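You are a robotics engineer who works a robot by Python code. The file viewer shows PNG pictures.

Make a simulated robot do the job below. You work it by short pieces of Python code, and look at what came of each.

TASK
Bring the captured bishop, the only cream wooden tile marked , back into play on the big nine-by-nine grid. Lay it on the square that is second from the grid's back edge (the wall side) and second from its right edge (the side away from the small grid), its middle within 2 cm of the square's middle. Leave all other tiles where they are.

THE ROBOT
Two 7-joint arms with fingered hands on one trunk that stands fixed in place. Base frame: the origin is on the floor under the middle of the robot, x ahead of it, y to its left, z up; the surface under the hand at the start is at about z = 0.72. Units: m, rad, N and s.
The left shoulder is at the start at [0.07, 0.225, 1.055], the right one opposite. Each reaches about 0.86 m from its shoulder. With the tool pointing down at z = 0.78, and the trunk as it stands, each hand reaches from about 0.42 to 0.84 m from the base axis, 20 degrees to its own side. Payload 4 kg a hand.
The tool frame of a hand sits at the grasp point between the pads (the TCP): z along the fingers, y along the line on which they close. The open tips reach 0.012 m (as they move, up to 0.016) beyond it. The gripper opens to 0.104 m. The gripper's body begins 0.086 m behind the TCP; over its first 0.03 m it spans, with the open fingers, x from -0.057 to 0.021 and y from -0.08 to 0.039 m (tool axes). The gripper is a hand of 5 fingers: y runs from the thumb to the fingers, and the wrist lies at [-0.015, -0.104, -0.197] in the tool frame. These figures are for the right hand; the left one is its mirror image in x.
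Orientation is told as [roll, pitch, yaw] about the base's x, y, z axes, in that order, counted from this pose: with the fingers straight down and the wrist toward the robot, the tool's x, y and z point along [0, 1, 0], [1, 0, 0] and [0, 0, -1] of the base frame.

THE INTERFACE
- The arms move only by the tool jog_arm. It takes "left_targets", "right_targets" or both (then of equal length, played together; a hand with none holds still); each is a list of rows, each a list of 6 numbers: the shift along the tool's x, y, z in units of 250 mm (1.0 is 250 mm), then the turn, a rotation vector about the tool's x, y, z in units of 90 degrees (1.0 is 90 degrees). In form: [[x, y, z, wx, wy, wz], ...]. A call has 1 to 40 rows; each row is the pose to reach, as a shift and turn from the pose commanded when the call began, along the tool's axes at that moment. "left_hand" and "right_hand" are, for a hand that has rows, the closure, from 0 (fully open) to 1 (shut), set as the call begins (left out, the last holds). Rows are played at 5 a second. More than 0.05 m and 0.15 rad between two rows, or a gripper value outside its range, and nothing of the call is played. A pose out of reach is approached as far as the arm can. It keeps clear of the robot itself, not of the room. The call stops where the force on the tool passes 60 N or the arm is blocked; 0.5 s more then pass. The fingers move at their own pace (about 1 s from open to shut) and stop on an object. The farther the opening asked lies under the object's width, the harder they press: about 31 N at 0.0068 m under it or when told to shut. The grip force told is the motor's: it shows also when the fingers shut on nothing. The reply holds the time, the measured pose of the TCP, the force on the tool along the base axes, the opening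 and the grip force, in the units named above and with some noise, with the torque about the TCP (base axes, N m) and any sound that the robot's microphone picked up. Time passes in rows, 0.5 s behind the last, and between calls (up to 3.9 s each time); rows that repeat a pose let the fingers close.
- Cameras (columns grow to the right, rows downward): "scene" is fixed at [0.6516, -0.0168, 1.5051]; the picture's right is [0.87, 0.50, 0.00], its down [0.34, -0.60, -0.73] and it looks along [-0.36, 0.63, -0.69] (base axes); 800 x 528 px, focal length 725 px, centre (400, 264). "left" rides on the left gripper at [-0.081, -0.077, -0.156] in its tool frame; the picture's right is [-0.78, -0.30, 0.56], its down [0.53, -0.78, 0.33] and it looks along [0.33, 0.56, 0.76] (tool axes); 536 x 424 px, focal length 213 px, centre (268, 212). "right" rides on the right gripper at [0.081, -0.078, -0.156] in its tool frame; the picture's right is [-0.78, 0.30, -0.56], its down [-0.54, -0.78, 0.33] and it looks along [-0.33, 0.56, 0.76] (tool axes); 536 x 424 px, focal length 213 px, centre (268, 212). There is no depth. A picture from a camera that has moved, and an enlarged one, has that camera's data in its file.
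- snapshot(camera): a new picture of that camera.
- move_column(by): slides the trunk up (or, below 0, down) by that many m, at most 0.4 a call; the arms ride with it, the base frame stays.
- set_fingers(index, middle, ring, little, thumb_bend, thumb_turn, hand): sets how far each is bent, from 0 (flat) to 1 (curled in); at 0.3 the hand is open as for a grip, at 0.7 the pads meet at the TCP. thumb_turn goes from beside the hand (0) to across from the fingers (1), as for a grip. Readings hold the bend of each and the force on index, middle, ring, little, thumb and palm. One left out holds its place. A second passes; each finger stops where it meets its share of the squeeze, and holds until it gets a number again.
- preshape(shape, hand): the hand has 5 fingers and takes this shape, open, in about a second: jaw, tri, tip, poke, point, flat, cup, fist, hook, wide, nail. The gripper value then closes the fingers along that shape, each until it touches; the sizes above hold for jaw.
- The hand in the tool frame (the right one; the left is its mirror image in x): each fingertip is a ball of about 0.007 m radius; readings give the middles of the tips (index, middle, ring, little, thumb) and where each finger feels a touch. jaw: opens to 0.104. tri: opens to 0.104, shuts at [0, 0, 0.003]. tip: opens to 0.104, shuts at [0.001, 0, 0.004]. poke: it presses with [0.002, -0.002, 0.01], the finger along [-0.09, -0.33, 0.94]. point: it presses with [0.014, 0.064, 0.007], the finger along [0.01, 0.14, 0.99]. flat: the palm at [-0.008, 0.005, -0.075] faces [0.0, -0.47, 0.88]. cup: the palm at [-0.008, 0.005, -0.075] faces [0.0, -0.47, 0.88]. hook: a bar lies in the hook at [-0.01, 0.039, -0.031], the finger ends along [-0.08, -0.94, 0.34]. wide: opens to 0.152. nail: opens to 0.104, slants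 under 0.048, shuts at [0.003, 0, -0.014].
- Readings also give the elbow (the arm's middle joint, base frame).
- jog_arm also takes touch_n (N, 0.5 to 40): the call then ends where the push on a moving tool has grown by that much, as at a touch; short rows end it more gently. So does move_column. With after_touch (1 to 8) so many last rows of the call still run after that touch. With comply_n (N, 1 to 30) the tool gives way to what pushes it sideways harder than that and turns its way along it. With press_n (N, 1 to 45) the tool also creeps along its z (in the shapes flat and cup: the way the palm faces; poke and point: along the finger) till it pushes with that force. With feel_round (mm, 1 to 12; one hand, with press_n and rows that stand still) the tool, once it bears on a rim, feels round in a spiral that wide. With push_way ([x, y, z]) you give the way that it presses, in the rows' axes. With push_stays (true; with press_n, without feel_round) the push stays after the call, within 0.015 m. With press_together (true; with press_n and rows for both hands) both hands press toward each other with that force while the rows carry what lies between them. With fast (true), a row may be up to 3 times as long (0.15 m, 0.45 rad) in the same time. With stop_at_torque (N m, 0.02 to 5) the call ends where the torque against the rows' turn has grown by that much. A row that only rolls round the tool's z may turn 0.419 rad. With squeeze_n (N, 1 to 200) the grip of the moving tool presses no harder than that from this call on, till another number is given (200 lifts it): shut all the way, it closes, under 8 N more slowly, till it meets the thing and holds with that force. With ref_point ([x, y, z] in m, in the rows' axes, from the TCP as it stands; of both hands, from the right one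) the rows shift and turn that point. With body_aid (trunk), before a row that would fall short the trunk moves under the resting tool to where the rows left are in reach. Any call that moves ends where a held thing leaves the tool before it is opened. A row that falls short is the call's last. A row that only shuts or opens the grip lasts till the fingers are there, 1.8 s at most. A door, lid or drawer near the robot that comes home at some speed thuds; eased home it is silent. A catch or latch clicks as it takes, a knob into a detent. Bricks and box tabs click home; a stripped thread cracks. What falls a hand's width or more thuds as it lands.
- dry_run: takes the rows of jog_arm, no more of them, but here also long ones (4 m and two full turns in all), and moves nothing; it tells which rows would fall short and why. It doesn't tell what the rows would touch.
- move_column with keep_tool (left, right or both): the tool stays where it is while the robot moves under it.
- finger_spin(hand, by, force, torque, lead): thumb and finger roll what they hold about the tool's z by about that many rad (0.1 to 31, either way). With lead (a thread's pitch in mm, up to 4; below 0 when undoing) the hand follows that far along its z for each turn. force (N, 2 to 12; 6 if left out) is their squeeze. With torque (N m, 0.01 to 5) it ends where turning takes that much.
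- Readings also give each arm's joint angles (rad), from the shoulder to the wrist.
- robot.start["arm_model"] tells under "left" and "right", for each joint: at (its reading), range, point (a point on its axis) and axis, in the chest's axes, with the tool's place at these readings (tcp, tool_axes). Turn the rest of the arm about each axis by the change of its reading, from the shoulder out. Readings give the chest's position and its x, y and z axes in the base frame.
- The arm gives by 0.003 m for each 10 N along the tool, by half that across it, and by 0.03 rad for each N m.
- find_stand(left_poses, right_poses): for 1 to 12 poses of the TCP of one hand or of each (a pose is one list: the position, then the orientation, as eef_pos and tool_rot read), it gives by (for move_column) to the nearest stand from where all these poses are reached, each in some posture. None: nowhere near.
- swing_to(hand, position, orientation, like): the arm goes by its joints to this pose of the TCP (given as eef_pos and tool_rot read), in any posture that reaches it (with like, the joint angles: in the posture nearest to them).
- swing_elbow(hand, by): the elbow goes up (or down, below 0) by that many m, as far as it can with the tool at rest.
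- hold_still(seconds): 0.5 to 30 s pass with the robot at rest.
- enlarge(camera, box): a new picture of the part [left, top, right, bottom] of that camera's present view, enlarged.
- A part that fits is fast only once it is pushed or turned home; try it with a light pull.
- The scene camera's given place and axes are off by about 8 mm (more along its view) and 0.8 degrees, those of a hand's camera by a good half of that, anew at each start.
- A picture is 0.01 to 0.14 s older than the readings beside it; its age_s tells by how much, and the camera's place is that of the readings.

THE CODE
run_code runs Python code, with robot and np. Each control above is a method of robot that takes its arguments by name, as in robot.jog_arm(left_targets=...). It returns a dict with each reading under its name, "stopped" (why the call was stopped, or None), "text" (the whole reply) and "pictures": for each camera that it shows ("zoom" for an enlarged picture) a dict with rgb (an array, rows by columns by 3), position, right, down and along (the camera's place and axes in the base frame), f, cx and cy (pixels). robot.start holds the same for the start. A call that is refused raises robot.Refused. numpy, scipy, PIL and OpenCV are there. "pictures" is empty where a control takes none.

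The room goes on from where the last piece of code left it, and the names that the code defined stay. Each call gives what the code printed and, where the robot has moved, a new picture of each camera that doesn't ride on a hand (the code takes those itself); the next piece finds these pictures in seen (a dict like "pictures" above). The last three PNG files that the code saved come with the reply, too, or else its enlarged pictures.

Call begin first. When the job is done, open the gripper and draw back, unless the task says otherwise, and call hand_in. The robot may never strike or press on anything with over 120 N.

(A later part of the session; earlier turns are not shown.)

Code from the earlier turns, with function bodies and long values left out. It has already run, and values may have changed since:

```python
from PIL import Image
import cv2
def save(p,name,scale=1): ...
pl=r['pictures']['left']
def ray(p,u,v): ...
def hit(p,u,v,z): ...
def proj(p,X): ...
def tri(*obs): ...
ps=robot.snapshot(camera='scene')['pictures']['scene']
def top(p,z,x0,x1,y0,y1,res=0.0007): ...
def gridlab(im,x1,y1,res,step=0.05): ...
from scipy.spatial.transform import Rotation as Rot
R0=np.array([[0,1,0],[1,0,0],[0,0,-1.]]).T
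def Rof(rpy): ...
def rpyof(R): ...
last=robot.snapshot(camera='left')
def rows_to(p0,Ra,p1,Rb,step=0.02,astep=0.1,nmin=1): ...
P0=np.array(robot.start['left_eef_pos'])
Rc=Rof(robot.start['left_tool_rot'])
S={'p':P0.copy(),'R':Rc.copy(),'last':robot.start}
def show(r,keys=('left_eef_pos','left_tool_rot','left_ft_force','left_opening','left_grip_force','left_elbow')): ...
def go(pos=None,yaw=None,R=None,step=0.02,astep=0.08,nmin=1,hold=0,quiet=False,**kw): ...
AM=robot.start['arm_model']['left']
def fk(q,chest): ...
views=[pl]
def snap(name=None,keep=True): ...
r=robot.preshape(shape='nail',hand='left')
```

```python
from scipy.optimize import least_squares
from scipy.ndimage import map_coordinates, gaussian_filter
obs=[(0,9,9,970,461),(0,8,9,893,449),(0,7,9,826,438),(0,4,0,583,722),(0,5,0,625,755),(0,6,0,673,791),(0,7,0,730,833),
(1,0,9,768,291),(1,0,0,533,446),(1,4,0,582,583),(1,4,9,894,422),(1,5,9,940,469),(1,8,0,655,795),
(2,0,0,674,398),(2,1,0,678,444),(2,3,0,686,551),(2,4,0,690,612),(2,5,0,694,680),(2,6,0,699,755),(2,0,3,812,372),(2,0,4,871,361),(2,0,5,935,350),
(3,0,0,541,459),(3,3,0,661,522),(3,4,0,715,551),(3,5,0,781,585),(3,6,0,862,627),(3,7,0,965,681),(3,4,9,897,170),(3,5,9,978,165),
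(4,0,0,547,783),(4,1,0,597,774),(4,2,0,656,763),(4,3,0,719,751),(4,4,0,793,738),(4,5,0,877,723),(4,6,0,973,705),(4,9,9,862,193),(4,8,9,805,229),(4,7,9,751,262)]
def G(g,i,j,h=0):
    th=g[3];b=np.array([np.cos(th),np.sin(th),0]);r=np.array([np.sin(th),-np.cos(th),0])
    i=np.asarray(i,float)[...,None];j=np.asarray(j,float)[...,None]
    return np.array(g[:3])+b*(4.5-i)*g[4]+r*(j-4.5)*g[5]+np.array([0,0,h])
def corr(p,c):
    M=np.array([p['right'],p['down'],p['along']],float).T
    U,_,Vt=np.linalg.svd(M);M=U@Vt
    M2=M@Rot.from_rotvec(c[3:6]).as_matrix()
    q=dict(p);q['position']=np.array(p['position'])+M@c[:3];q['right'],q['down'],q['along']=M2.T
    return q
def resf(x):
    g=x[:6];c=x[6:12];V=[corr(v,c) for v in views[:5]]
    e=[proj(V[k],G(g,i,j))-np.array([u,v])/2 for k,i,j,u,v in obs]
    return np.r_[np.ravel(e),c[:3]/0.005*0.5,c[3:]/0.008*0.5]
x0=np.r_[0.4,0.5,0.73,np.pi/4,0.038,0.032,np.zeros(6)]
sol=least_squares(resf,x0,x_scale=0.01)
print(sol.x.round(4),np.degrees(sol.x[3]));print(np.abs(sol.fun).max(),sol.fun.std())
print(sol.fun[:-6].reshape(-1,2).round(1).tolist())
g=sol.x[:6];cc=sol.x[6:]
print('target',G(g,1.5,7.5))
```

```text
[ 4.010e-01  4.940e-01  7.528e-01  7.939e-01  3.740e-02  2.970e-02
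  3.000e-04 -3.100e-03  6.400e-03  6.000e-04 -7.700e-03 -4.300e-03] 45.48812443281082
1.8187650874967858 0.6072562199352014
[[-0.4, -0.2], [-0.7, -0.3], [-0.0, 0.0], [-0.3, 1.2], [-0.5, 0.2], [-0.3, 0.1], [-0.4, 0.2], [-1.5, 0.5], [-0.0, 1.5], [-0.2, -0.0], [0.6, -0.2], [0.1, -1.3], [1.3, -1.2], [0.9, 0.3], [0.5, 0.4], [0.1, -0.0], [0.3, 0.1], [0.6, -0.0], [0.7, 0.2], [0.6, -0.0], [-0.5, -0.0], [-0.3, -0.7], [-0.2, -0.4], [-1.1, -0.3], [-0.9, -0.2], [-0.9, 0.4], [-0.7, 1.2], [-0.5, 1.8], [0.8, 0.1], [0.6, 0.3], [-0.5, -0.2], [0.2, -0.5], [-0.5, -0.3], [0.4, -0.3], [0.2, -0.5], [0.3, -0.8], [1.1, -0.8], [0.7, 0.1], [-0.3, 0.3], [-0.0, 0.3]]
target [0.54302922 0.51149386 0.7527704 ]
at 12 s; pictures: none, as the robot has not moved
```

```python
def linepts(p,g):
    gray=gaussian_filter(p['rgb'].astype(float).mean(2),0.5); rgb=p['rgb'].astype(float)
    out=[]
    for kind in (0,1):
        for a in range(10):
            for b in np.arange(9)[:,None]+np.array([0.3,0.5,0.7]):
                for bb in b:
                    ij=(a,bb) if kind==0 else (bb,a); ij2=(a,bb+0.05) if kind==0 else (bb+0.05,a)
                    X=G(g,*ij)
                    if (X-p['position'])@p['along']<0.05: continue
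                    u=proj(p,X);t=proj(p,G(g,*ij2))-u;t/=np.linalg.norm(t);n=np.array([-t[1],t[0]])
                    H,W=gray.shape
                    if not(6<u[0]<W-6 and 6<u[1]<H-6): continue
                    s=np.arange(-4,4.01,0.25);P=u+s[:,None]*n
                    v=np.mean([map_coordinates(gray,[P[:,1]+k*t[1]-.5,P[:,0]+k*t[0]-.5],order=1) for k in(-1,0,1)],0)
                    k=v.argmin();bg=min(v[0],v[-1])
                    if abs(s[k])>2.2 or bg<85 or abs(v[0]-v[-1])>8 or bg-v[k]<18: continue
                    cs=rgb[P[[0,-1],1].astype(int),P[[0,-1],0].astype(int)]
                    if (cs[:,0]-cs[:,2]).max()>4: continue
                    w=np.clip(bg-v-0.3*(bg-v[k]),0,None);s0=(w*s).sum()/w.sum()
                    out.append((ij,u+s0*n,n))
    return out
def fit(vs,g,cc):
    L=[linepts(corr(v,cc),g) for v in vs]
    print([len(l) for l in L])
    A=[(np.array([o[0] for o in l]),np.array([o[1] for o in l]),np.array([o[2] for o in l])) for l in L]
    def rf(x):
        e=[]
        for k,(v,(ij,u,n)) in enumerate(zip(vs,A)):
            p=corr(corr(v,x[6:12]),x[12+6*k:18+6*k])
            e.append(((proj(p,G(x[:6],ij[:,0],ij[:,1]))-u)*n).sum(1)/0.4)
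        d=x[12:].reshape(-1,6)
        return np.r_[np.concatenate(e),x[6:9]/0.005,x[9:12]/0.008,(d[:,:3]/0.0005).ravel(),(d[:,3:]/0.002).ravel()]
    s=least_squares(rf,np.r_[g,cc,np.zeros(6*len(vs))],x_scale=0.01,loss='soft_l1')
    print('rms',s.fun.std())
    return s.x[:6],s.x[6:12],s.x[12:].reshape(-1,6)
for it in range(2): g,cc,dv=fit(views,g,cc)
np.set_printoptions(suppress=True,precision=4)
print(g,cc);print(dv);print('target',G(g,1.5,7.5))
def top(p,z,x0,x1,y0,y1,res=0.0007):
    xs=x1-res*np.arange(int((x1-x0)/res)); ys=y1-res*np.arange(int((y1-y0)/res))
    Y,X=np.meshgrid(ys,xs)
    uv=(proj(p,np.stack([X,Y,np.full_like(X,z)],-1))-0.5).astype(np.float32)
    return cv2.remap(np.ascontiguousarray(p['rgb']).astype(np.uint8),uv[...,0],uv[...,1],cv2.INTER_CUBIC)
CV=[corr(corr(v,cc),d) for v,d in zip(views,dv)]
# scene camera correction
def fitcam(p,g,c0=np.zeros(6)):
    c=c0.copy()
    for it in range(3):
        l=linepts(corr(p,c),g);ij=np.array([o[0] for o in l]);u=np.array([o[1] for o in l]);n=np.array([o[2] for o in l])
        s=least_squares(lambda x:np.r_[((proj(corr(p,x),G(g,ij[:,0],ij[:,1]))-u)*n).sum(1)/0.4,x[:3]/0.01,x[3:]/0.015],c,x_scale=0.01,loss='soft_l1');c=s.x
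    print(len(l),s.fun.std(),c);return c
so=[(9,0,558,700),(0,9,1192,914),(0,0,1022,602),(8,9,698,1041),(7,9,765,1026),(6,9,829,1009),(5,9,892,992)]
s=least_squares(lambda x:np.r_[np.ravel([proj(corr(ps,x),G(g,i,j))-np.array([u,v])/2 for i,j,u,v in so]),x[:3]/0.01,x[3:]/0.015],np.zeros(6),x_scale=0.01);print(s.x,s.fun)
cs=fitcam(ps,g,s.x)
ims=[gridlab(top(CV[k],g[2]+0.008,0.25,0.33,0.62,0.70,0.0002),0.33,0.70,0.0002,0.01) for k in (0,2,3)]
Image.fromarray(np.hstack(ims)).save('t.png')
```

```text
[154, 180, 97, 160, 150]
rms 0.1731922458314636
[149, 175, 97, 157, 155]
rms 0.18546941157910574
[0.4008 0.4934 0.7545 0.7871 0.0374 0.0299] [-0.0023 -0.0052  0.0051 -0.0001 -0.0011  0.0006]
[[-0.0001 -0.     -0.0001 -0.0001 -0.0009 -0.0008]
 [-0.     -0.0001  0.0001 -0.0001 -0.0001 -0.0005]
 [ 0.0002  0.0001 -0.0001 -0.0003  0.001  -0.0002]
 [-0.0007  0.0001 -0.0001  0.0004 -0.0002  0.0004]
 [ 0.0005 -0.0001  0.0002  0.      0.0002  0.0012]]
target [0.5436 0.5094 0.7545]
[ 0.004  -0.0026  0.0027  0.0174 -0.0006  0.0077] [ 0.3538 -0.667   0.0399  0.1376 -0.5278  0.0543  0.4828  0.6988 -0.2683
 -0.3102 -0.0999 -0.1682  0.0032  0.1205  0.4016 -0.2644  0.2696  1.1616
 -0.04    0.5139]
170 0.14587564146273146 [ 0.0038 -0.0035  0.0013  0.0174 -0.0003  0.0099]
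at 12 s; pictures: t.png
```

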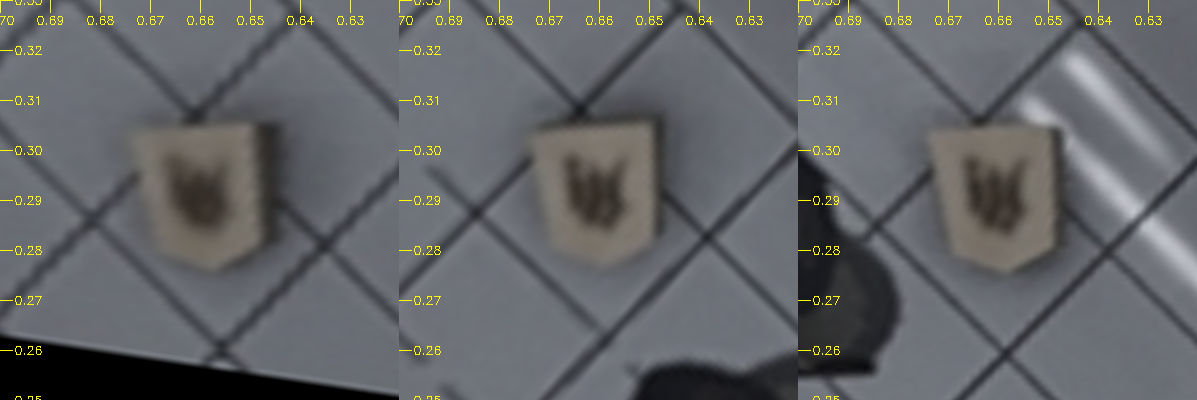

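```python
pz1=corr(robot.enlarge(camera='scene',box=[385,265,445,305])['pictures']['zoom'],cs)
zb=g[2]
for nm,b,t in (('base',(455,434),(458,382)),('shoulder',(264,357),(264,323))):
    B=hit(pz1,*b,zb)
    hs=np.arange(0,0.015,0.0001);e=[np.linalg.norm(proj(pz1,B+[0,0,h])-t) for h in hs]
    print(nm,B,hs[np.argmin(e)],min(e))
for nm,t,h in (('baseL',(548,241),.008),('baseR',(458,382),.008),('shR',(264,323),.006),('tip',(266,259),.006),('shL',(343,208),.006)):
    print(nm,hit(pz1,*t,zb+h))
pz2=corr(robot.enlarge(camera='scene',box=[480,375,620,482])['pictures']['zoom'],cs)
save(pz2,'z2.png')
def topG(p,h,i0,i1,j0,j1,res=0.0002,lines=True):
    ii=np.arange(i0,i1,res/g[4]);jj=np.arange(j0,j1,res/g[5]);J,I=np.meshgrid(jj,ii)
    uv=(proj(p,G(g,I,J,h))-0.5).astype(np.float32)
    im=cv2.remap(np.ascontiguousarray(p['rgb']).astype(np.uint8),uv[...,0],uv[...,1],cv2.INTER_CUBIC)
    if lines:
        for i in range(int(np.ceil(i0)),int(i1)+1):
            r=int(round((i-i0)*g[4]/res));cv2.line(im,(0,r),(im.shape[1],r),(0,255,0),1)
        for j in range(int(np.ceil(j0)),int(j1)+1):
            c=int(round((j-j0)*g[5]/res));cv2.line(im,(c,0),(c,im.shape[0]),(0,255,0),1)
    return im
ref_t=topG(pz2,0.007,-0.2,3.2,5.5,9.3)
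Image.fromarray(np.hstack([ref_t,topG(CV[1],0.007,-0.2,3.2,5.5,9.3)])).save('t.png')
```

```text
base [0.3051 0.6497 0.7545] 0.0081 2.233236978222078
shoulder [0.2807 0.65   0.7545] 0.0053 0.18157549703171844
baseL [0.3035 0.6744 0.7625]
baseR [0.3053 0.6499 0.7625]
shR [0.2811 0.6494 0.7605]
tip [0.2763 0.6584 0.7605]
shL [0.2799 0.6698 0.7605]
at 12 s; pictures: z2.png, t.png
```

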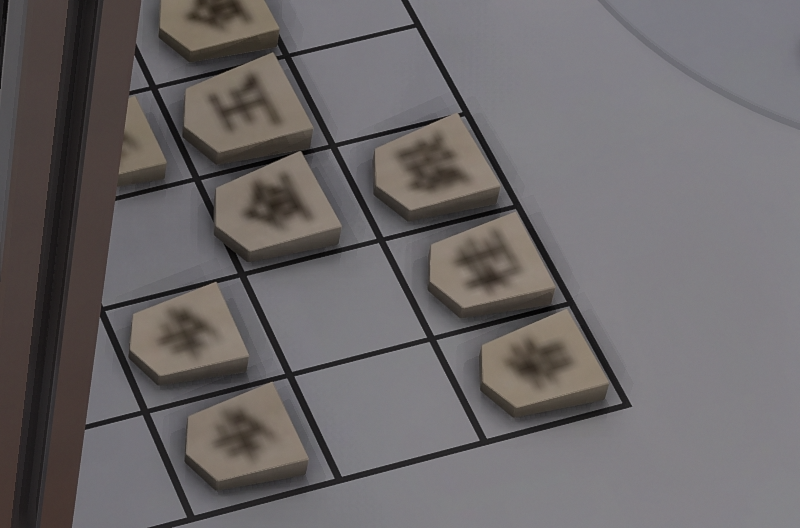

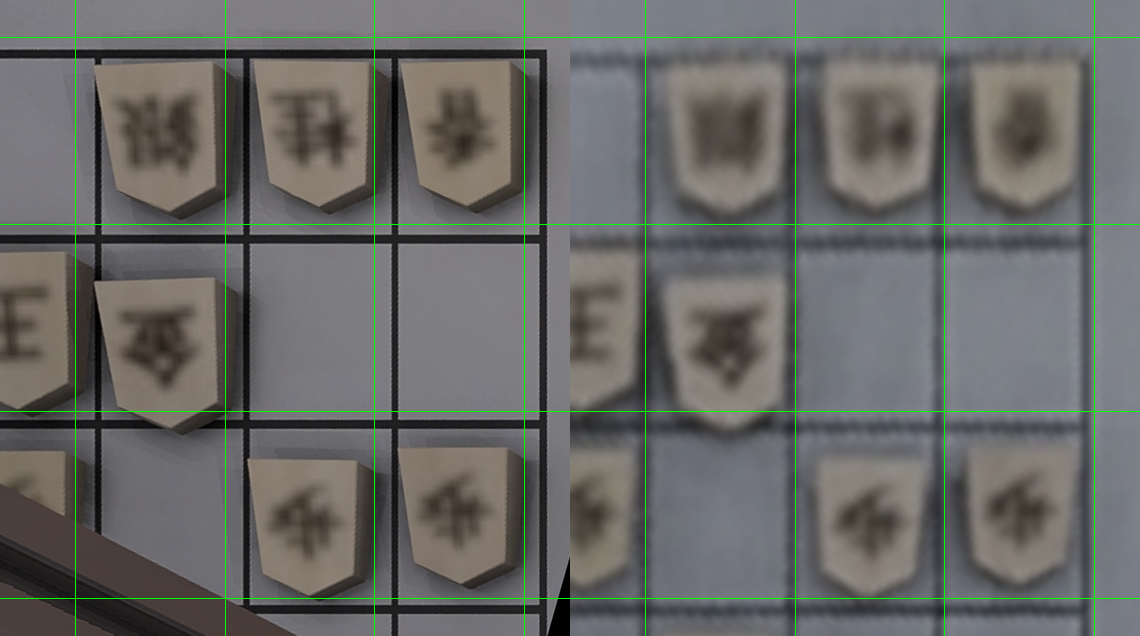

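```python
corners=np.array([[0.3035,0.6744],[0.3053,0.6499],[0.2811,0.6494],[0.2763,0.6584],[0.2799,0.6698]])
ax=(corners[2]+corners[4])/2-(corners[0]+corners[1])/2
tdir=np.degrees(np.arctan2(ax[1],ax[0]))%360;print('points to',tdir)
Image.fromarray(gridlab(top(corr(seen['scene'],cs),zb,0.05,0.65,0.25,0.95,0.0007),0.65,0.95,0.0007)).save('ta.png')
go([0.36,0.60,0.88],yaw=30)
go([0.293,0.661,0.84],yaw=94,hold=2)
print(fk(S['last']['left_joint angles'],np.array(S['last']['chest position'])).round(3), S['last']['left_joint angles'])
for c in (0.5,0.6,0.66,0.72,0.78,0.85):
    r=go(nmin=4,left_hand=c,quiet=True)
    ft=np.array(r['left_fingertips']);print(c,r['left_opening'],ft[0],ft[4],ft[1],r['left_bend'])
    if c==0.78:
        save(robot.enlarge(camera='left',box=[220,200,340,295])['pictures']['zoom'],'z1.png')
        u=proj(corr(ps,cs),S['p'])
        save(robot.enlarge(camera='scene',box=[int(u[0]-66),int(u[1]-55),int(u[0]+66),int(u[1]+33)])['pictures']['zoom'],'z2.png')
```

```text
points to 186.09010837868362
stopped: None | t 15.7 | eef_pos=[0.3601, 0.6002, 0.88] tool_rot=[-0.005, -0.003, 0.523] ft_force=[-0.6, -0.2, -0.1] opening=0.1039 grip_force=0.1 elbow=[0.0056, 0.515, 0.9093]
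stopped: None | t 19.0 | eef_pos=[0.2927, 0.6609, 0.8417] tool_rot=[-0.001, -0.002, 1.638] ft_force=[0.4, 0.2, -0.4] opening=0.1039 grip_force=0.0 elbow=[0.0129, 0.5118, 0.9015]
[[0.071 0.155 1.055]
 [0.071 0.225 1.055]
 [0.047 0.309 1.008]
 [0.01  0.512 0.903]
 [0.1   0.539 0.942]
 [0.286 0.556 1.039]
 [0.284 0.589 0.995]
 [0.294 0.661 0.842]] [-0.457, 1.007, 0.885, 1.941, 0.482, -1.934, 1.253]
0.5 0.0512 [ 0.0001  0.0326 -0.011 ] [ 0.     -0.0336 -0.0118] [ 0.0094 -0.0037 -0.0475] [0.57, 0.93, 0.95, 0.96, 0.38, 1.0]
0.6 0.0412 [-0.0009  0.0278 -0.0143] [-0.001  -0.0295 -0.0158] [ 0.0094 -0.0037 -0.0475] [0.64, 0.93, 0.95, 0.96, 0.42, 1.0]
0.66 0.0346 [-0.0023  0.0248 -0.0135] [-0.0012 -0.0243 -0.0151] [ 0.0094 -0.0037 -0.0475] [0.68, 0.93, 0.95, 0.96, 0.48, 1.0]
0.72 0.0286 [-0.0022  0.0212 -0.0138] [-0.0016 -0.0227 -0.0153] [ 0.0094 -0.0037 -0.0475] [0.7, 0.93, 0.95, 0.96, 0.5, 1.0]
0.78 0.0228 [-0.002   0.018  -0.0128] [-0.0027 -0.0196 -0.0145] [ 0.0094 -0.0037 -0.0475] [0.71, 0.93, 0.95, 0.96, 0.5, 1.0]
0.85 0.0153 [-0.0041  0.0151 -0.0144] [-0.0034 -0.0162 -0.0156] [ 0.0094 -0.0037 -0.0475] [0.73, 0.93, 0.95, 0.96, 0.5, 1.0]
at 27 s; pictures: scene, ta.png, z1.png, z2.png
```

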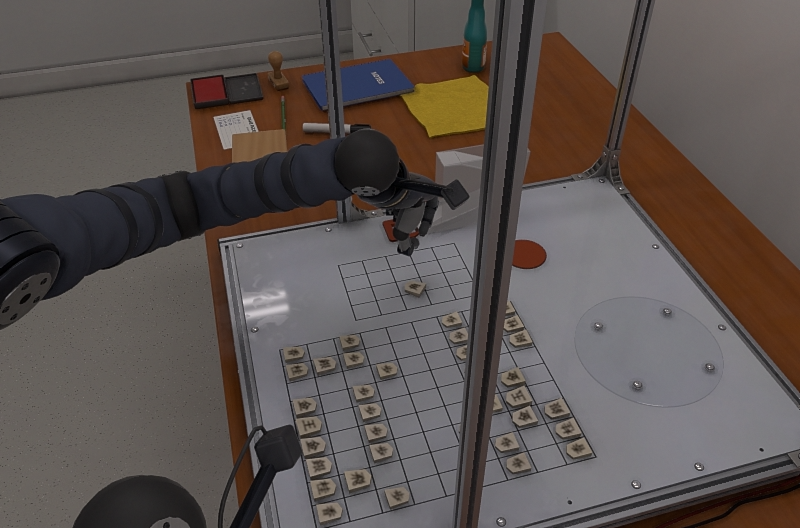

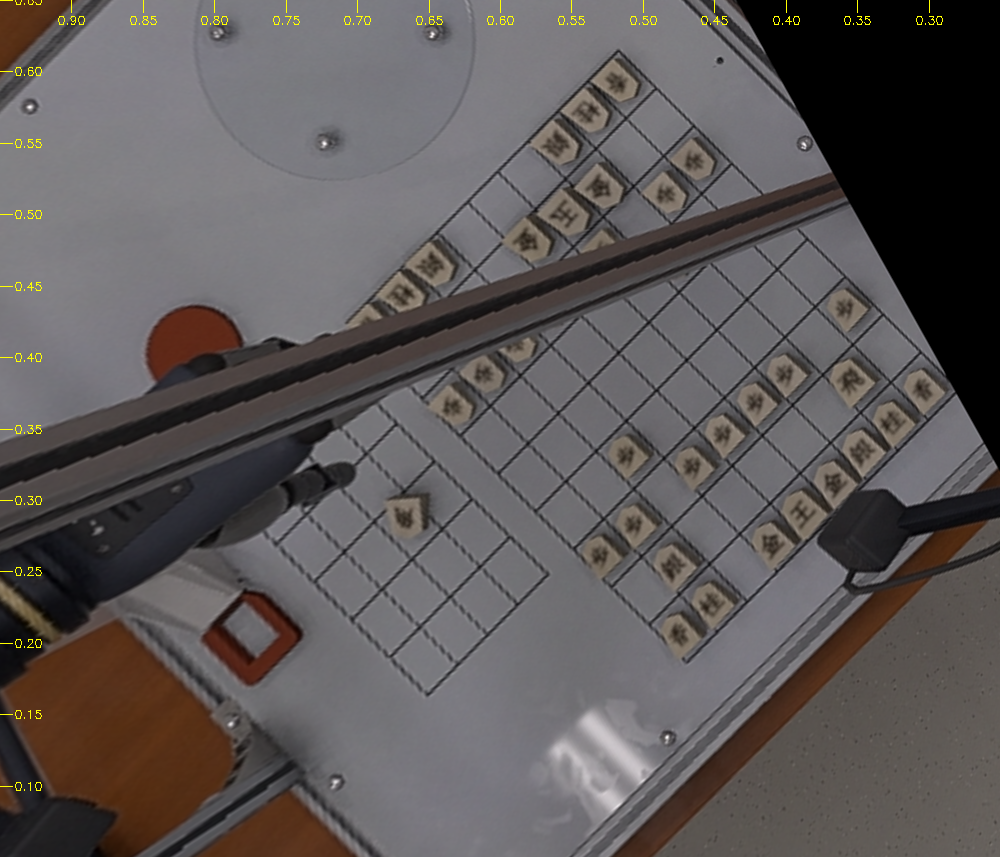

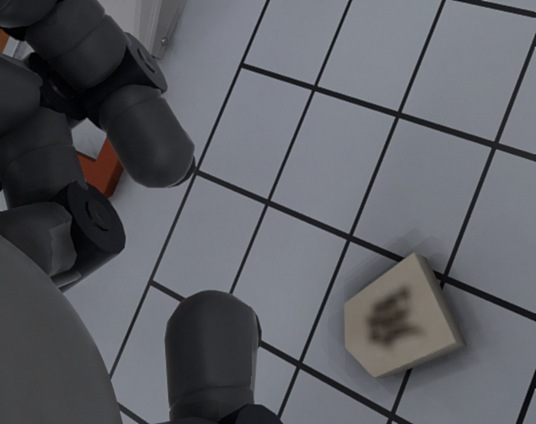

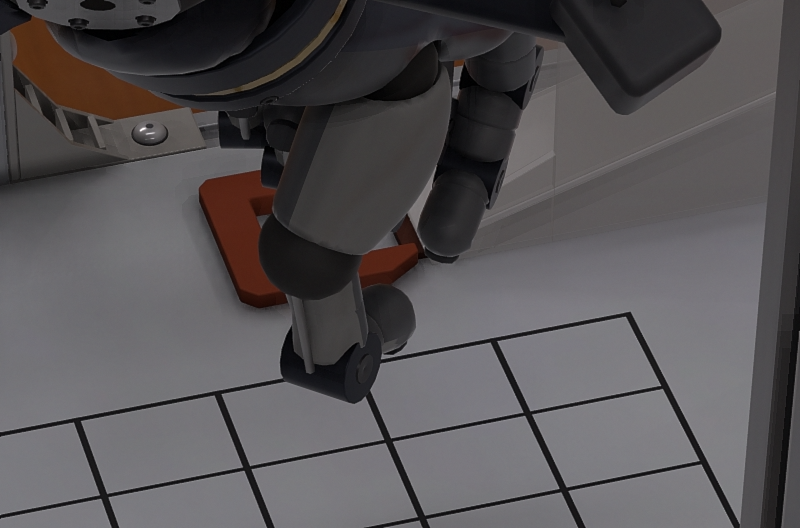

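```python
save(robot.enlarge(camera='left',box=[280,240,340,295])['pictures']['zoom'],'z0.png')
pzt=corr(robot.enlarge(camera='left',box=[280,240,340,295])['pictures']['zoom'],cc)
go([0.293,0.661,0.84],yaw=25,hold=2,left_hand=0.78)
def sideview(name):
    u=proj(corr(ps,cs),S['p'])
    p=robot.enlarge(camera='scene',box=[int(u[0]-66),int(u[1]-65),int(u[0]+66),int(u[1]+23)])['pictures']['zoom']
    save(p,name);return corr(p,cs)
sv1=sideview('z1.png'); r1=S['last'];print(r1['left_fingertips'])
robot.preshape(shape='tip',hand='left')
for c in (0.6,0.7,0.78):
    r=go(nmin=5,left_hand=c,quiet=True)
    ft=np.array(r['left_fingertips']);print(c,r['left_opening'],ft[0],ft[4],ft[1],r['left_bend'])
sv2=sideview('z2.png'); r2=S['last']
```

```text
stopped: None | t 31.1 | eef_pos=[0.2936, 0.6611, 0.841] tool_rot=[0.004, -0.002, 0.434] ft_force=[-0.3, -0.5, -0.3] opening=0.0229 grip_force=0.1 elbow=[-0.0396, 0.489, 0.8876]
[[-0.0014, 0.0189, -0.0138], [0.0094, -0.0037, -0.0475], [0.0254, -0.0069, -0.0553], [0.0373, -0.0083, -0.0615], [-0.0026, -0.0193, -0.015]]
0.6 0.0427 [0.0001 0.0282 0.004 ] [-0.0008 -0.0288  0.0032] [ 0.0094 -0.0037 -0.0475] [0.54, 0.93, 0.95, 0.96, 0.52, 1.0]
0.7 0.0321 [-0.0003  0.0219  0.0038] [ 0.0005 -0.0229  0.0026] [ 0.0083 -0.004  -0.0472] [0.58, 0.93, 0.95, 0.96, 0.57, 1.0]
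0.78 0.0218 [-0.0004  0.0187  0.0041] [ 0.0002 -0.019   0.0035] [ 0.0083 -0.004  -0.0472] [0.6, 0.93, 0.95, 0.96, 0.62, 1.0]
at 38 s; pictures: scene, z0.png, z1.png, z2.png
```

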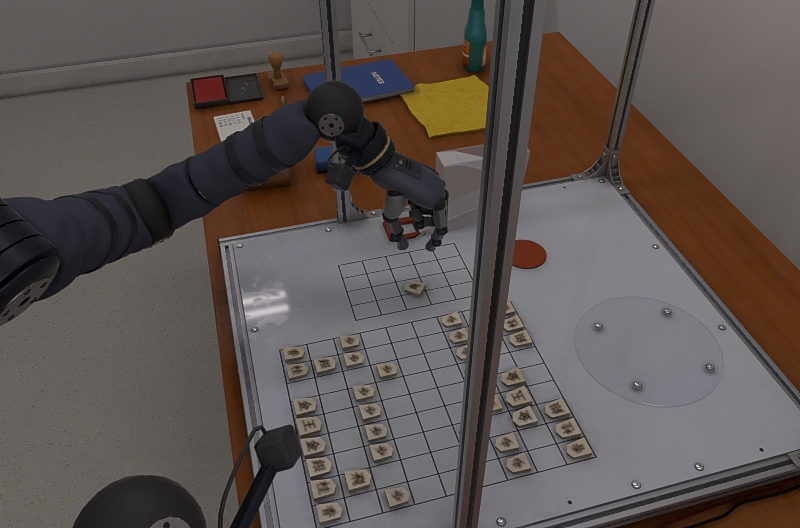

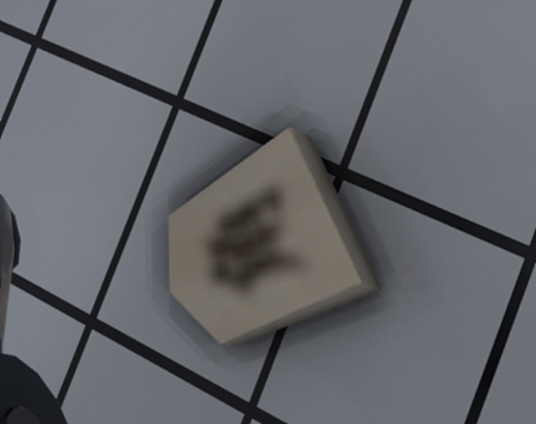

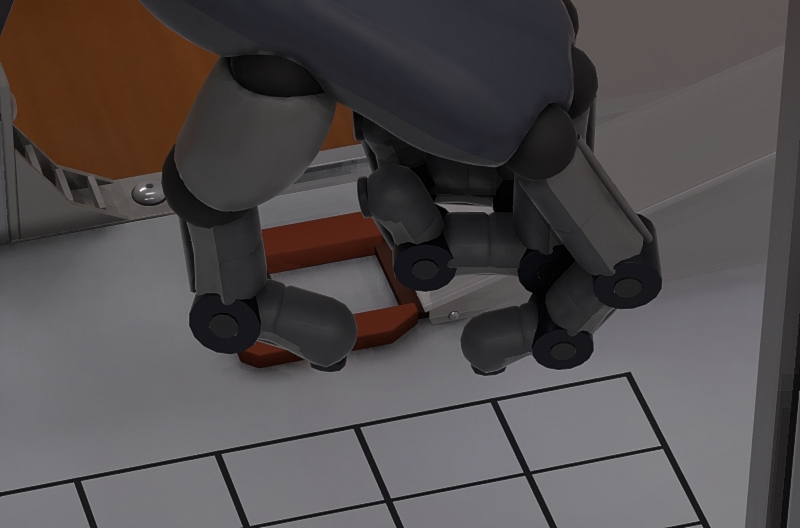

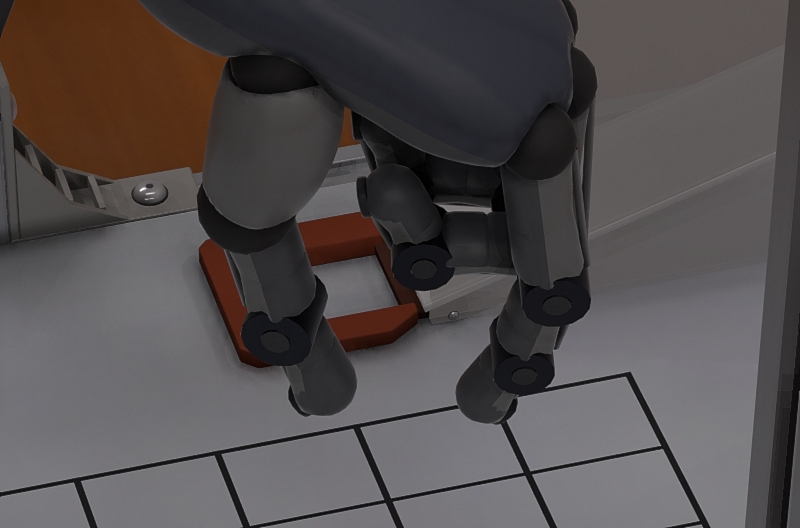

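```python
C=np.array([hit(pzt,*t,zb+h) for t,h in (((291,128),.008),((362,289),.008),((221,343),.0055),((170,291),.005),((169,216),.0055))]);print(C)
ax=(C[2]+C[4])/2-(C[0]+C[1])/2;tdir=np.degrees(np.arctan2(ax[1],ax[0]))%360;print(tdir)
base=(C[0]+C[1])[:2]/2; u2=ax[:2]/np.linalg.norm(ax[:2]); gp=base+u2*0.0115; print(gp)
go([gp[0],gp[1],0.83],yaw=95.5,left_hand=0.64)
print(robot.dry_run(left_targets=rows_to(S['p'],S['R'],[gp[0],gp[1],0.76],S['R']))['text'])
r=go([gp[0],gp[1],0.785],step=0.01,hold=3)
print(r['left_fingertips'],r['left_joint angles'])
pg=corr(robot.enlarge(camera='left',box=[220,205,340,300])['pictures']['zoom'],cc);save(pg,'z1.png')
sv=sideview('z2.png')
```

```text
[[0.3046 0.6751 0.7625]
 [0.3059 0.6498 0.7625]
 [0.2817 0.6509 0.76  ]
 [0.2762 0.661  0.7595]
 [0.2802 0.6714 0.76  ]]
183.05801933866627
[0.2937 0.6618]
stopped: None | t 41.2 | eef_pos=[0.2956, 0.6632, 0.8312] tool_rot=[-0.005, -0.001, 1.667] ft_force=[-0.6, -1.0, 0.3] opening=0.0355 grip_force=0.0 elbow=[0.0103, 0.511, 0.8999]
every row is in reach
left fingertips at the last pose, as now bent (base frame): [[0.292, 0.688, 0.757], [0.287, 0.657, 0.808], [0.27, 0.653, 0.817], [0.258, 0.651, 0.823], [0.297, 0.636, 0.758]]
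stopped: None | t 42.9 | eef_pos=[0.2941, 0.6622, 0.7867] tool_rot=[-0.003, -0.002, 1.665] ft_force=[-0.1, 0.3, 0.4] opening=0.0355 grip_force=0.0 elbow=[0.0002, 0.4983, 0.8861]
[[0.0002, 0.0259, 0.0036], [0.0083, -0.004, -0.0472], [0.0254, -0.0074, -0.0562], [0.037, -0.0091, -0.062], [-0.0005, -0.0262, 0.0034]] [-0.471, 0.939, 0.778, 1.906, 0.415, -1.822, 1.326]
at 43 s; pictures: scene, z1.png, z2.png
```

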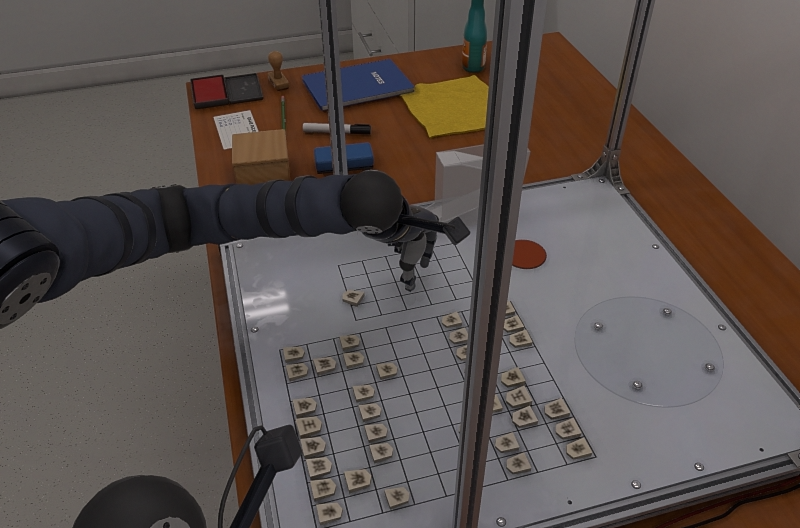

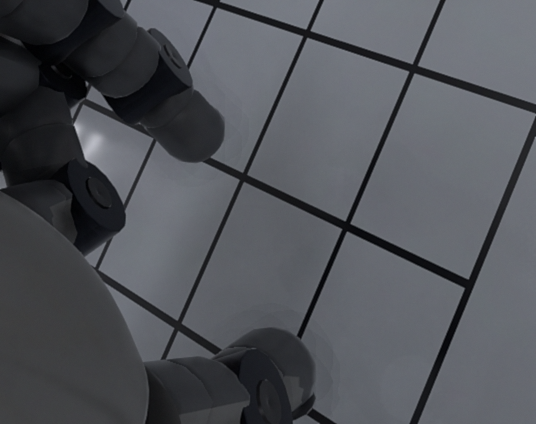

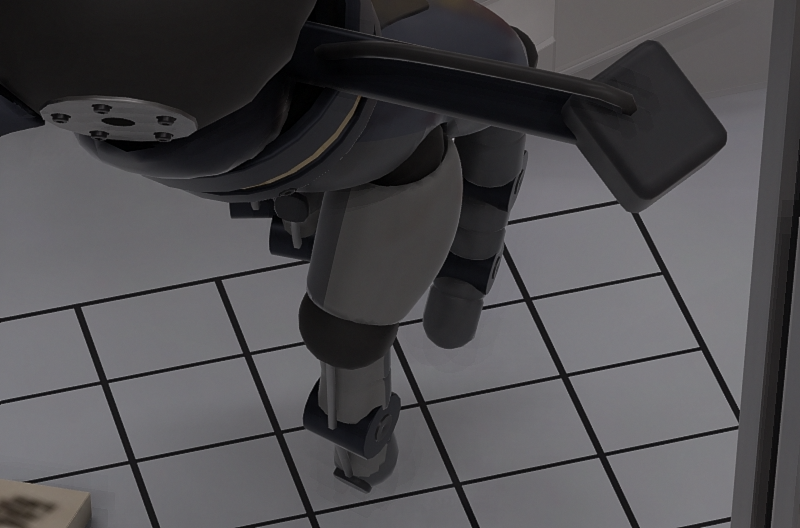

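```python
print(S['last']['text'])
go([gp[0],gp[1],0.83],step=0.015,hold=2)
pz1=corr(robot.enlarge(camera='scene',box=[322,277,382,317])['pictures']['zoom'],cs);save(pz1,'z1.png')
snap('l.png',keep=False)
print(hit(corr(ps,cs),352,297,zb+0.007))
```

```text
time: 42.9
left_eef_pos: [0.2941, 0.6622, 0.7867]
left_tool_rot: [-0.003, -0.002, 1.665]
left_ft_force: [-0.1, 0.3, 0.4]
left_mean force: [-0.17, 0.26, -0.65]
left_moment: [-0.01, 0.0, 0.01]
left_opening: 0.0355
left_grip_force: 0.0
left_shape: tip
left_bend: [0.55, 0.93, 0.95, 0.96, 0.57, 1.0]
left_finger forces: [0.0, 0.0, 0.0, 0.1, 0.0, 0.1]
left_fingertips: [[0.0002, 0.0259, 0.0036], [0.0083, -0.004, -0.0472], [0.0254, -0.0074, -0.0562], [0.037, -0.0091, -0.062], [-0.0005, -0.0262, 0.0034]]
left_joint angles: [-0.471, 0.939, 0.778, 1.906, 0.415, -1.822, 1.326]
left_elbow: [0.0002, 0.4983, 0.8861]
right_eef_pos: [0.5314, 0.0971, 0.9178]
right_tool_rot: [-0.002, -0.001, 0.001]
right_ft_force: [-0.9, 0.2, 0.0]
right_mean force: [0.28, -0.08, 0.2]
right_moment: [0.02, -0.01, -0.07]
right_opening: 0.1036
right_grip_force: 0.1
right_shape: jaw
right_bend: [0.3, 0.3, 0.3, 0.3, 0.3, 0.97]
right_finger forces: [0.0, 0.0, 0.0, 0.0, 0.0, 0.1]
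right_fingertips: [[0.0055, 0.0578, 0.0031], [-0.0115, 0.0584, 0.0044], [-0.0277, 0.0594, 0.0006], [-0.0425, 0.057, -0.0192], [0.0004, -0.0592, 0.002]]
right_joint angles: [1.831, 0.063, -1.674, 1.6, -1.962, 1.463, -1.562]
right_elbow: [0.3882, -0.2277, 1.1377]
left joints allow a turn about the tool's z of: [4.014, -1.745]
trunk travel left (down, up): [-0.55, 0.39]
chest position: [-0.0001, 0.0001, 1.0549]
chest axes: [[1.0, 0.0, -0.0001], [0.0, 1.0, -0.0002], [0.0001, 0.0002, 1.0]]
stopped: None | t 44.2 | eef_pos=[0.2943, 0.6613, 0.8308] tool_rot=[-0.005, -0.001, 1.665] ft_force=[1.2, -0.4, -0.3] opening=0.0355 grip_force=0.0 elbow=[0.0126, 0.5098, 0.8964]
[0.2224 0.5978 0.7615]
at 44 s; pictures: scene, z1.png, l.png
```

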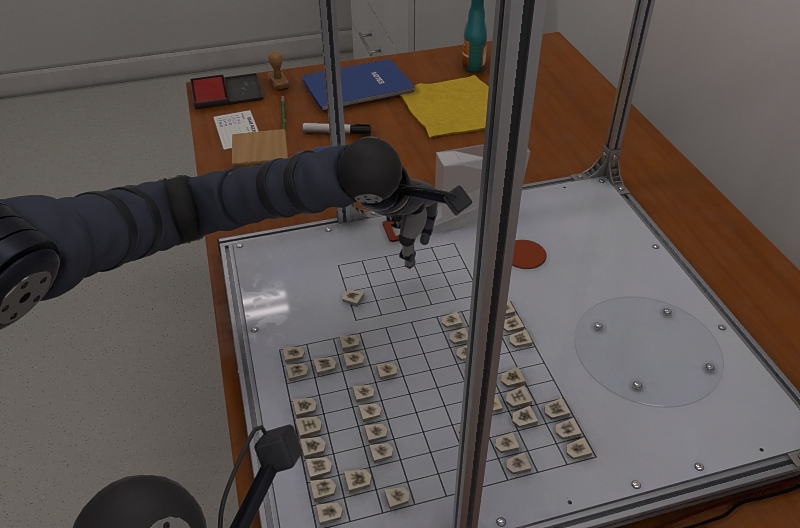

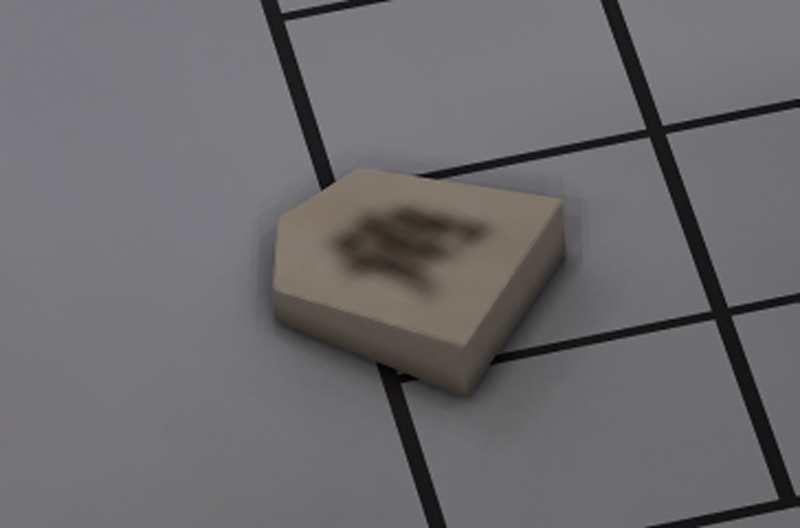

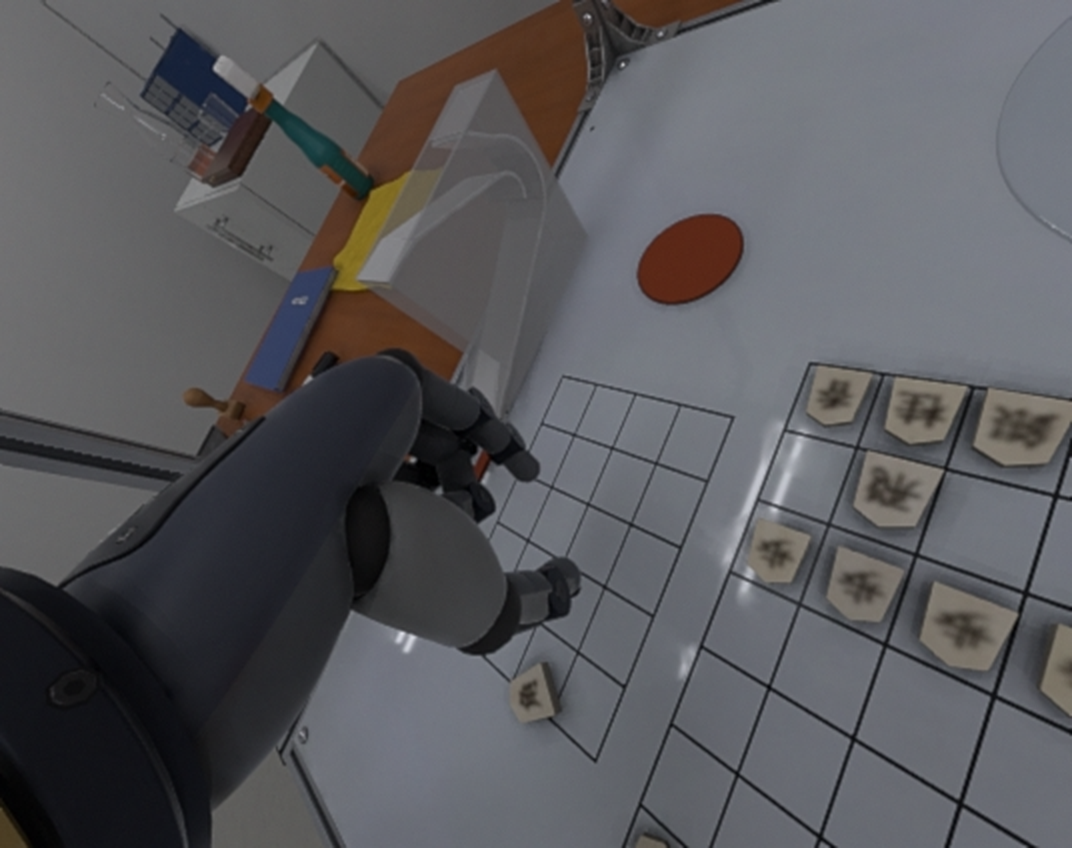

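```python
C=np.array([hit(pz1,*t,zb+h) for t,h in (((563,199),.008),((466,346),.008),((274,290),.0055),((280,215),.005),((358,168),.0055))]);print(C)
ax=(C[2]+C[4])/2-(C[0]+C[1])/2;tdir=np.degrees(np.arctan2(ax[1],ax[0]))%360;print(tdir)
base=(C[0]+C[1])[:2]/2; u2=ax[:2]/np.linalg.norm(ax[:2]); gp=base+u2*0.0115; print(gp)
rows=rows_to(S['p'],S['R'],[gp[0],gp[1],0.81],S['R'])+rows_to(S['p'],S['R'],[gp[0],gp[1],0.76],S['R'])[-1:]
print(robot.dry_run(left_targets=rows)['text'])
r=go([gp[0],gp[1],0.81],step=0.015,hold=2)
print(r['left_joint angles'])
pg=corr(robot.enlarge(camera='left',box=[240,215,360,310])['pictures']['zoom'],cc);save(pg,'z1.png')
```

```text
[[0.2333 0.6143 0.7625]
 [0.2359 0.5898 0.7625]
 [0.2116 0.5889 0.76  ]
 [0.2055 0.5995 0.7595]
 [0.2094 0.6095 0.76  ]]
186.74494183202938
[0.2232 0.6007]
every row is in reach
left fingertips at the last pose, as now bent (base frame): [[0.221, 0.627, 0.757], [0.216, 0.596, 0.808], [0.2, 0.592, 0.817], [0.188, 0.59, 0.823], [0.226, 0.575, 0.758]]
stopped: None | t 46.2 | eef_pos=[0.2236, 0.6017, 0.8096] tool_rot=[0.001, 0.002, 1.665] ft_force=[0.1, 0.4, -0.3] opening=0.0355 grip_force=0.1 elbow=[-0.0618, 0.4671, 0.8727]
[-0.668, 0.778, 1.011, 2.25, 0.456, -1.983, 1.316]
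at 46 s; pictures: scene, z1.png
```

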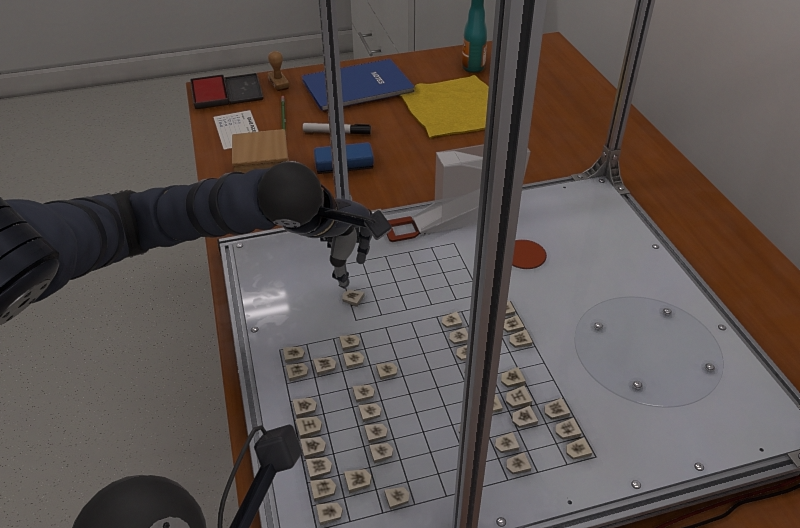

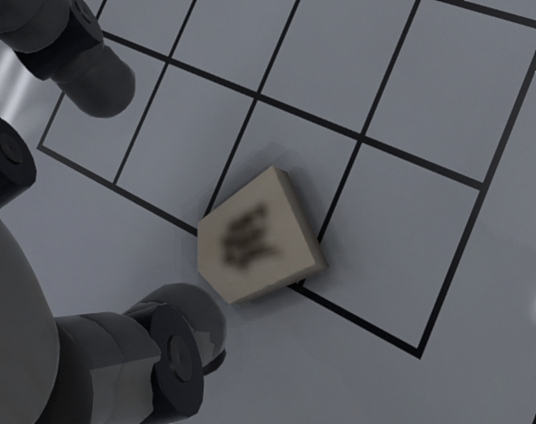

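```python
C=np.array([hit(pg,*t,zb+h) for t,h in (((274,166),.008),((317,262),.008),((229,303),.0055),((197,271),.005),((197,221),.0055))]);print(C)
ax=(C[2]+C[4])/2-(C[0]+C[1])/2;print(np.degrees(np.arctan2(ax[1],ax[0]))%360)
base=(C[0]+C[1])[:2]/2; u2=ax[:2]/np.linalg.norm(ax[:2]); gp2=base+u2*0.0115; print(gp2)
gp=(gp+gp2)/2
r=go([gp[0],gp[1],0.778],step=0.008,hold=3)
pg=corr(robot.enlarge(camera='left',box=[220,205,340,300])['pictures']['zoom'],cc);save(pg,'z1.png')
sv=sideview('z2.png')
def tips(r): return np.array(r['left_eef_pos'])+np.array(r['left_fingertips'])@Rof(r['left_tool_rot']).T
print(tips(r)[[0,4]],proj(pg,tips(r)[[0,4]]),proj(sv,tips(r)[[0,4]]))
```

```text
[[0.2338 0.614  0.7625]
 [0.2363 0.5901 0.7625]
 [0.2117 0.5895 0.76  ]
 [0.2056 0.5993 0.7595]
 [0.2094 0.6103 0.76  ]]
185.05762908926923
[0.2236 0.601 ]
stopped: None | t 47.8 | eef_pos=[0.2235, 0.6011, 0.7797] tool_rot=[0.001, 0.002, 1.665] ft_force=[-0.4, 0.7, 0.0] opening=0.0355 grip_force=0.1 elbow=[-0.0708, 0.4576, 0.8686]
[[0.2209 0.6269 0.776 ]
 [0.2265 0.5751 0.7764]] [[199.7288 136.5434]
 [285.8103 378.3158]] [[449.3054 331.6911]
 [353.8065 471.2019]]
at 48 s; pictures: scene, z1.png, z2.png
```

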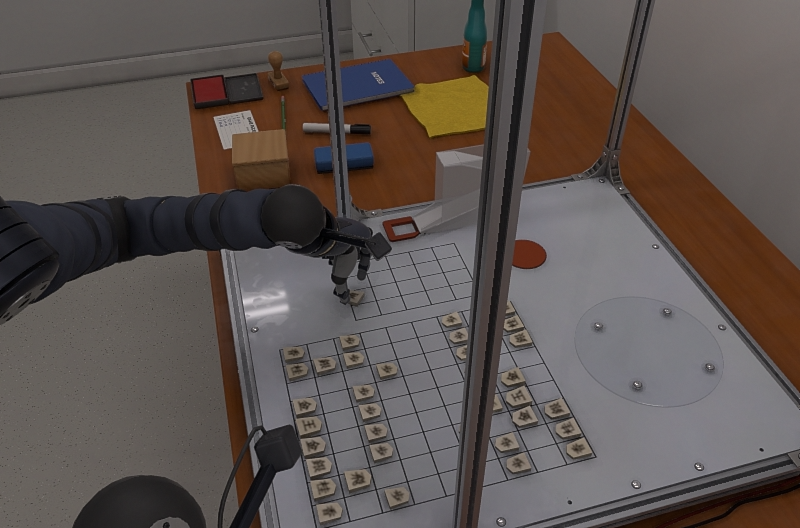

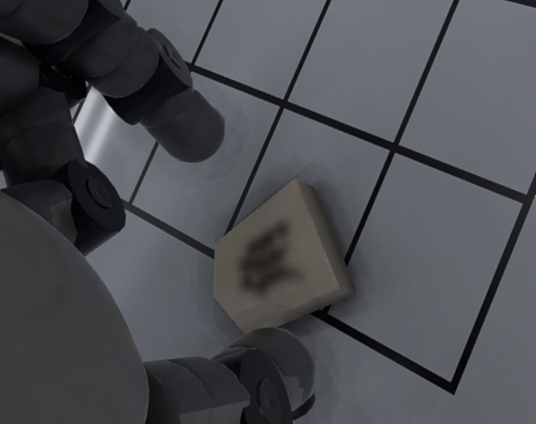

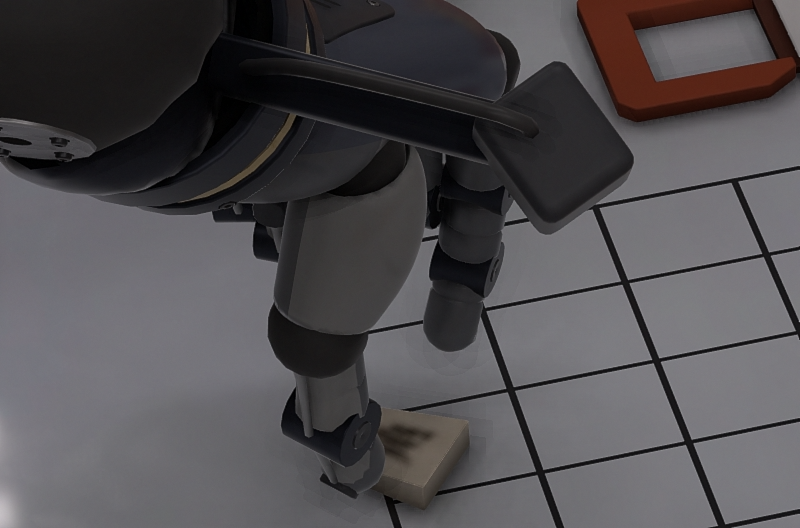

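```python
r=go([gp[0],gp[1],0.761],step=0.001,touch_n=2.5)
print(r['left_finger forces'],tips(r)[[0,4]])
r=robot.hold_still(seconds=0.5);show(r);print(r['left_mean force'],r['left_finger forces'],tips(r)[[0,4]])
pg=corr(robot.enlarge(camera='left',box=[220,205,340,300])['pictures']['zoom'],cc);save(pg,'z1.png')
sv=sideview('z2.png')
```

```text
stopped: None | t 51.6 | eef_pos=[0.2257, 0.6018, 0.7628] tool_rot=[0.001, 0.002, 1.665] ft_force=[-0.4, 0.2, 0.9] opening=0.0356 grip_force=0.0 elbow=[-0.0702, 0.4537, 0.8627]
[1.4, 0.0, 0.0, 0.0, 0.1, 0.0] [[0.2238 0.6273 0.7585]
 [0.2287 0.5758 0.7595]]
stopped: None | t 52.1 | eef_pos=[0.2257, 0.6019, 0.7628] tool_rot=[0.001, 0.0, 1.665] ft_force=[-0.1, 0.0, 1.1] opening=0.0355 grip_force=0.1 elbow=[-0.0702, 0.4537, 0.8627]
[-0.12, 0.09, 1.16] [1.0, 0.0, 0.1, 0.1, 0.0, 0.0] [[0.2238 0.6274 0.7586]
 [0.2287 0.5759 0.7594]]
at 52 s; pictures: scene, z1.png, z2.png
```

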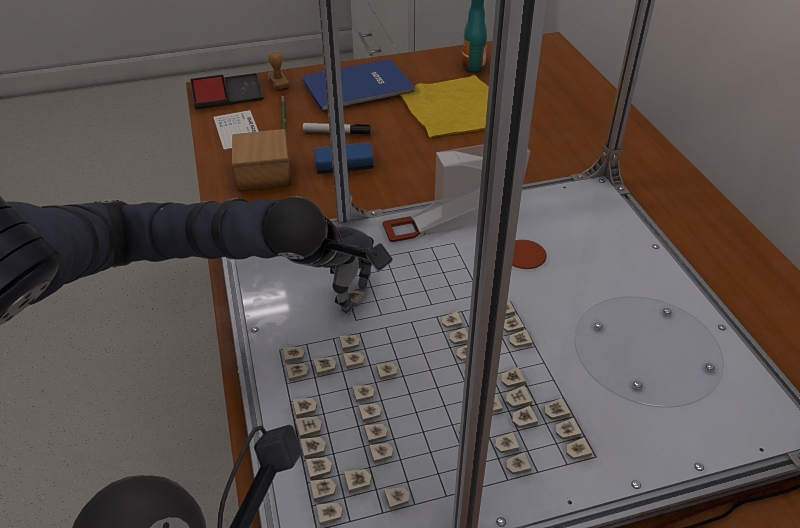

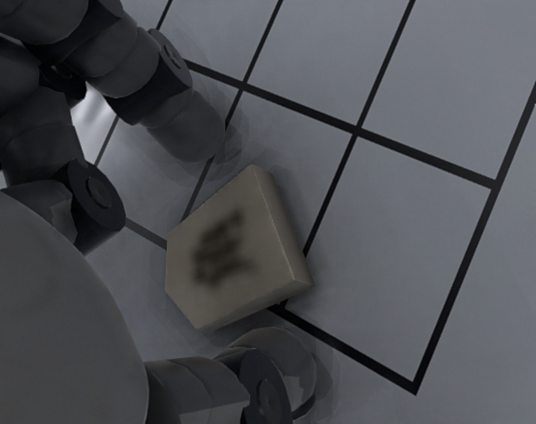

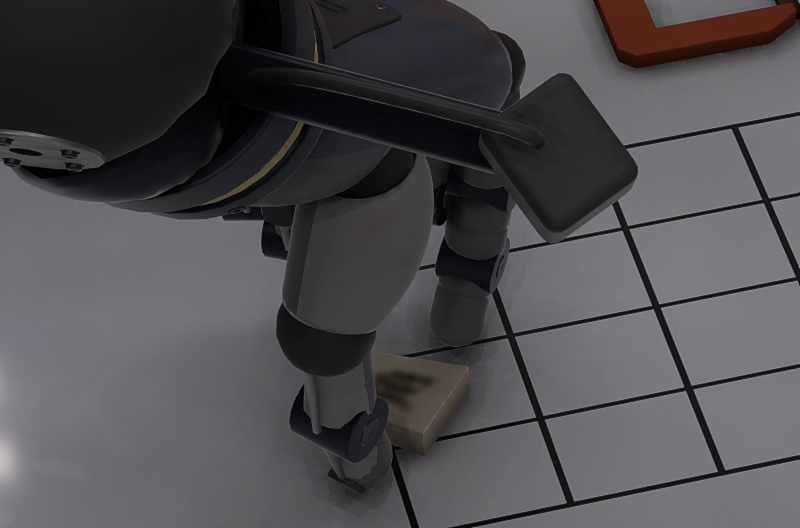

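```python
ztouch=0.7628
go(S['p']+[0,0,0.0005],nmin=2)
r=go(nmin=10,left_hand=1.0,squeeze_n=4)
print(r['left_finger forces'],r['left_fingertips'],r.get('left_mean force'))
pg=corr(robot.enlarge(camera='left',box=[220,205,340,300])['pictures']['zoom'],cc);save(pg,'z1.png')
sv=sideview('z2.png')
```

```text
stopped: None | t 52.6 | eef_pos=[0.2256, 0.6019, 0.7628] tool_rot=[0.001, 0.0, 1.665] ft_force=[0.4, -1.0, 0.7] opening=0.0355 grip_force=0.1 elbow=[-0.0702, 0.4537, 0.8627]
stopped: None | t 55.4 | eef_pos=[0.2256, 0.6018, 0.7633] tool_rot=[0.001, 0.002, 1.665] ft_force=[-0.8, -0.2, 1.8] opening=0.0192 grip_force=2.8 elbow=[-0.0702, 0.4537, 0.8627]
[2.7, 0.0, 0.1, 0.0, 3.0, 0.1] [[0.0004, 0.0158, 0.0039], [0.0087, -0.0036, -0.0529], [0.0245, -0.006, -0.0616], [0.036, -0.0071, -0.0655], [0.0, -0.0176, 0.0033]] [-0.02, 0.11, 1.37]
at 55 s; pictures: scene, z1.png, z2.png
```

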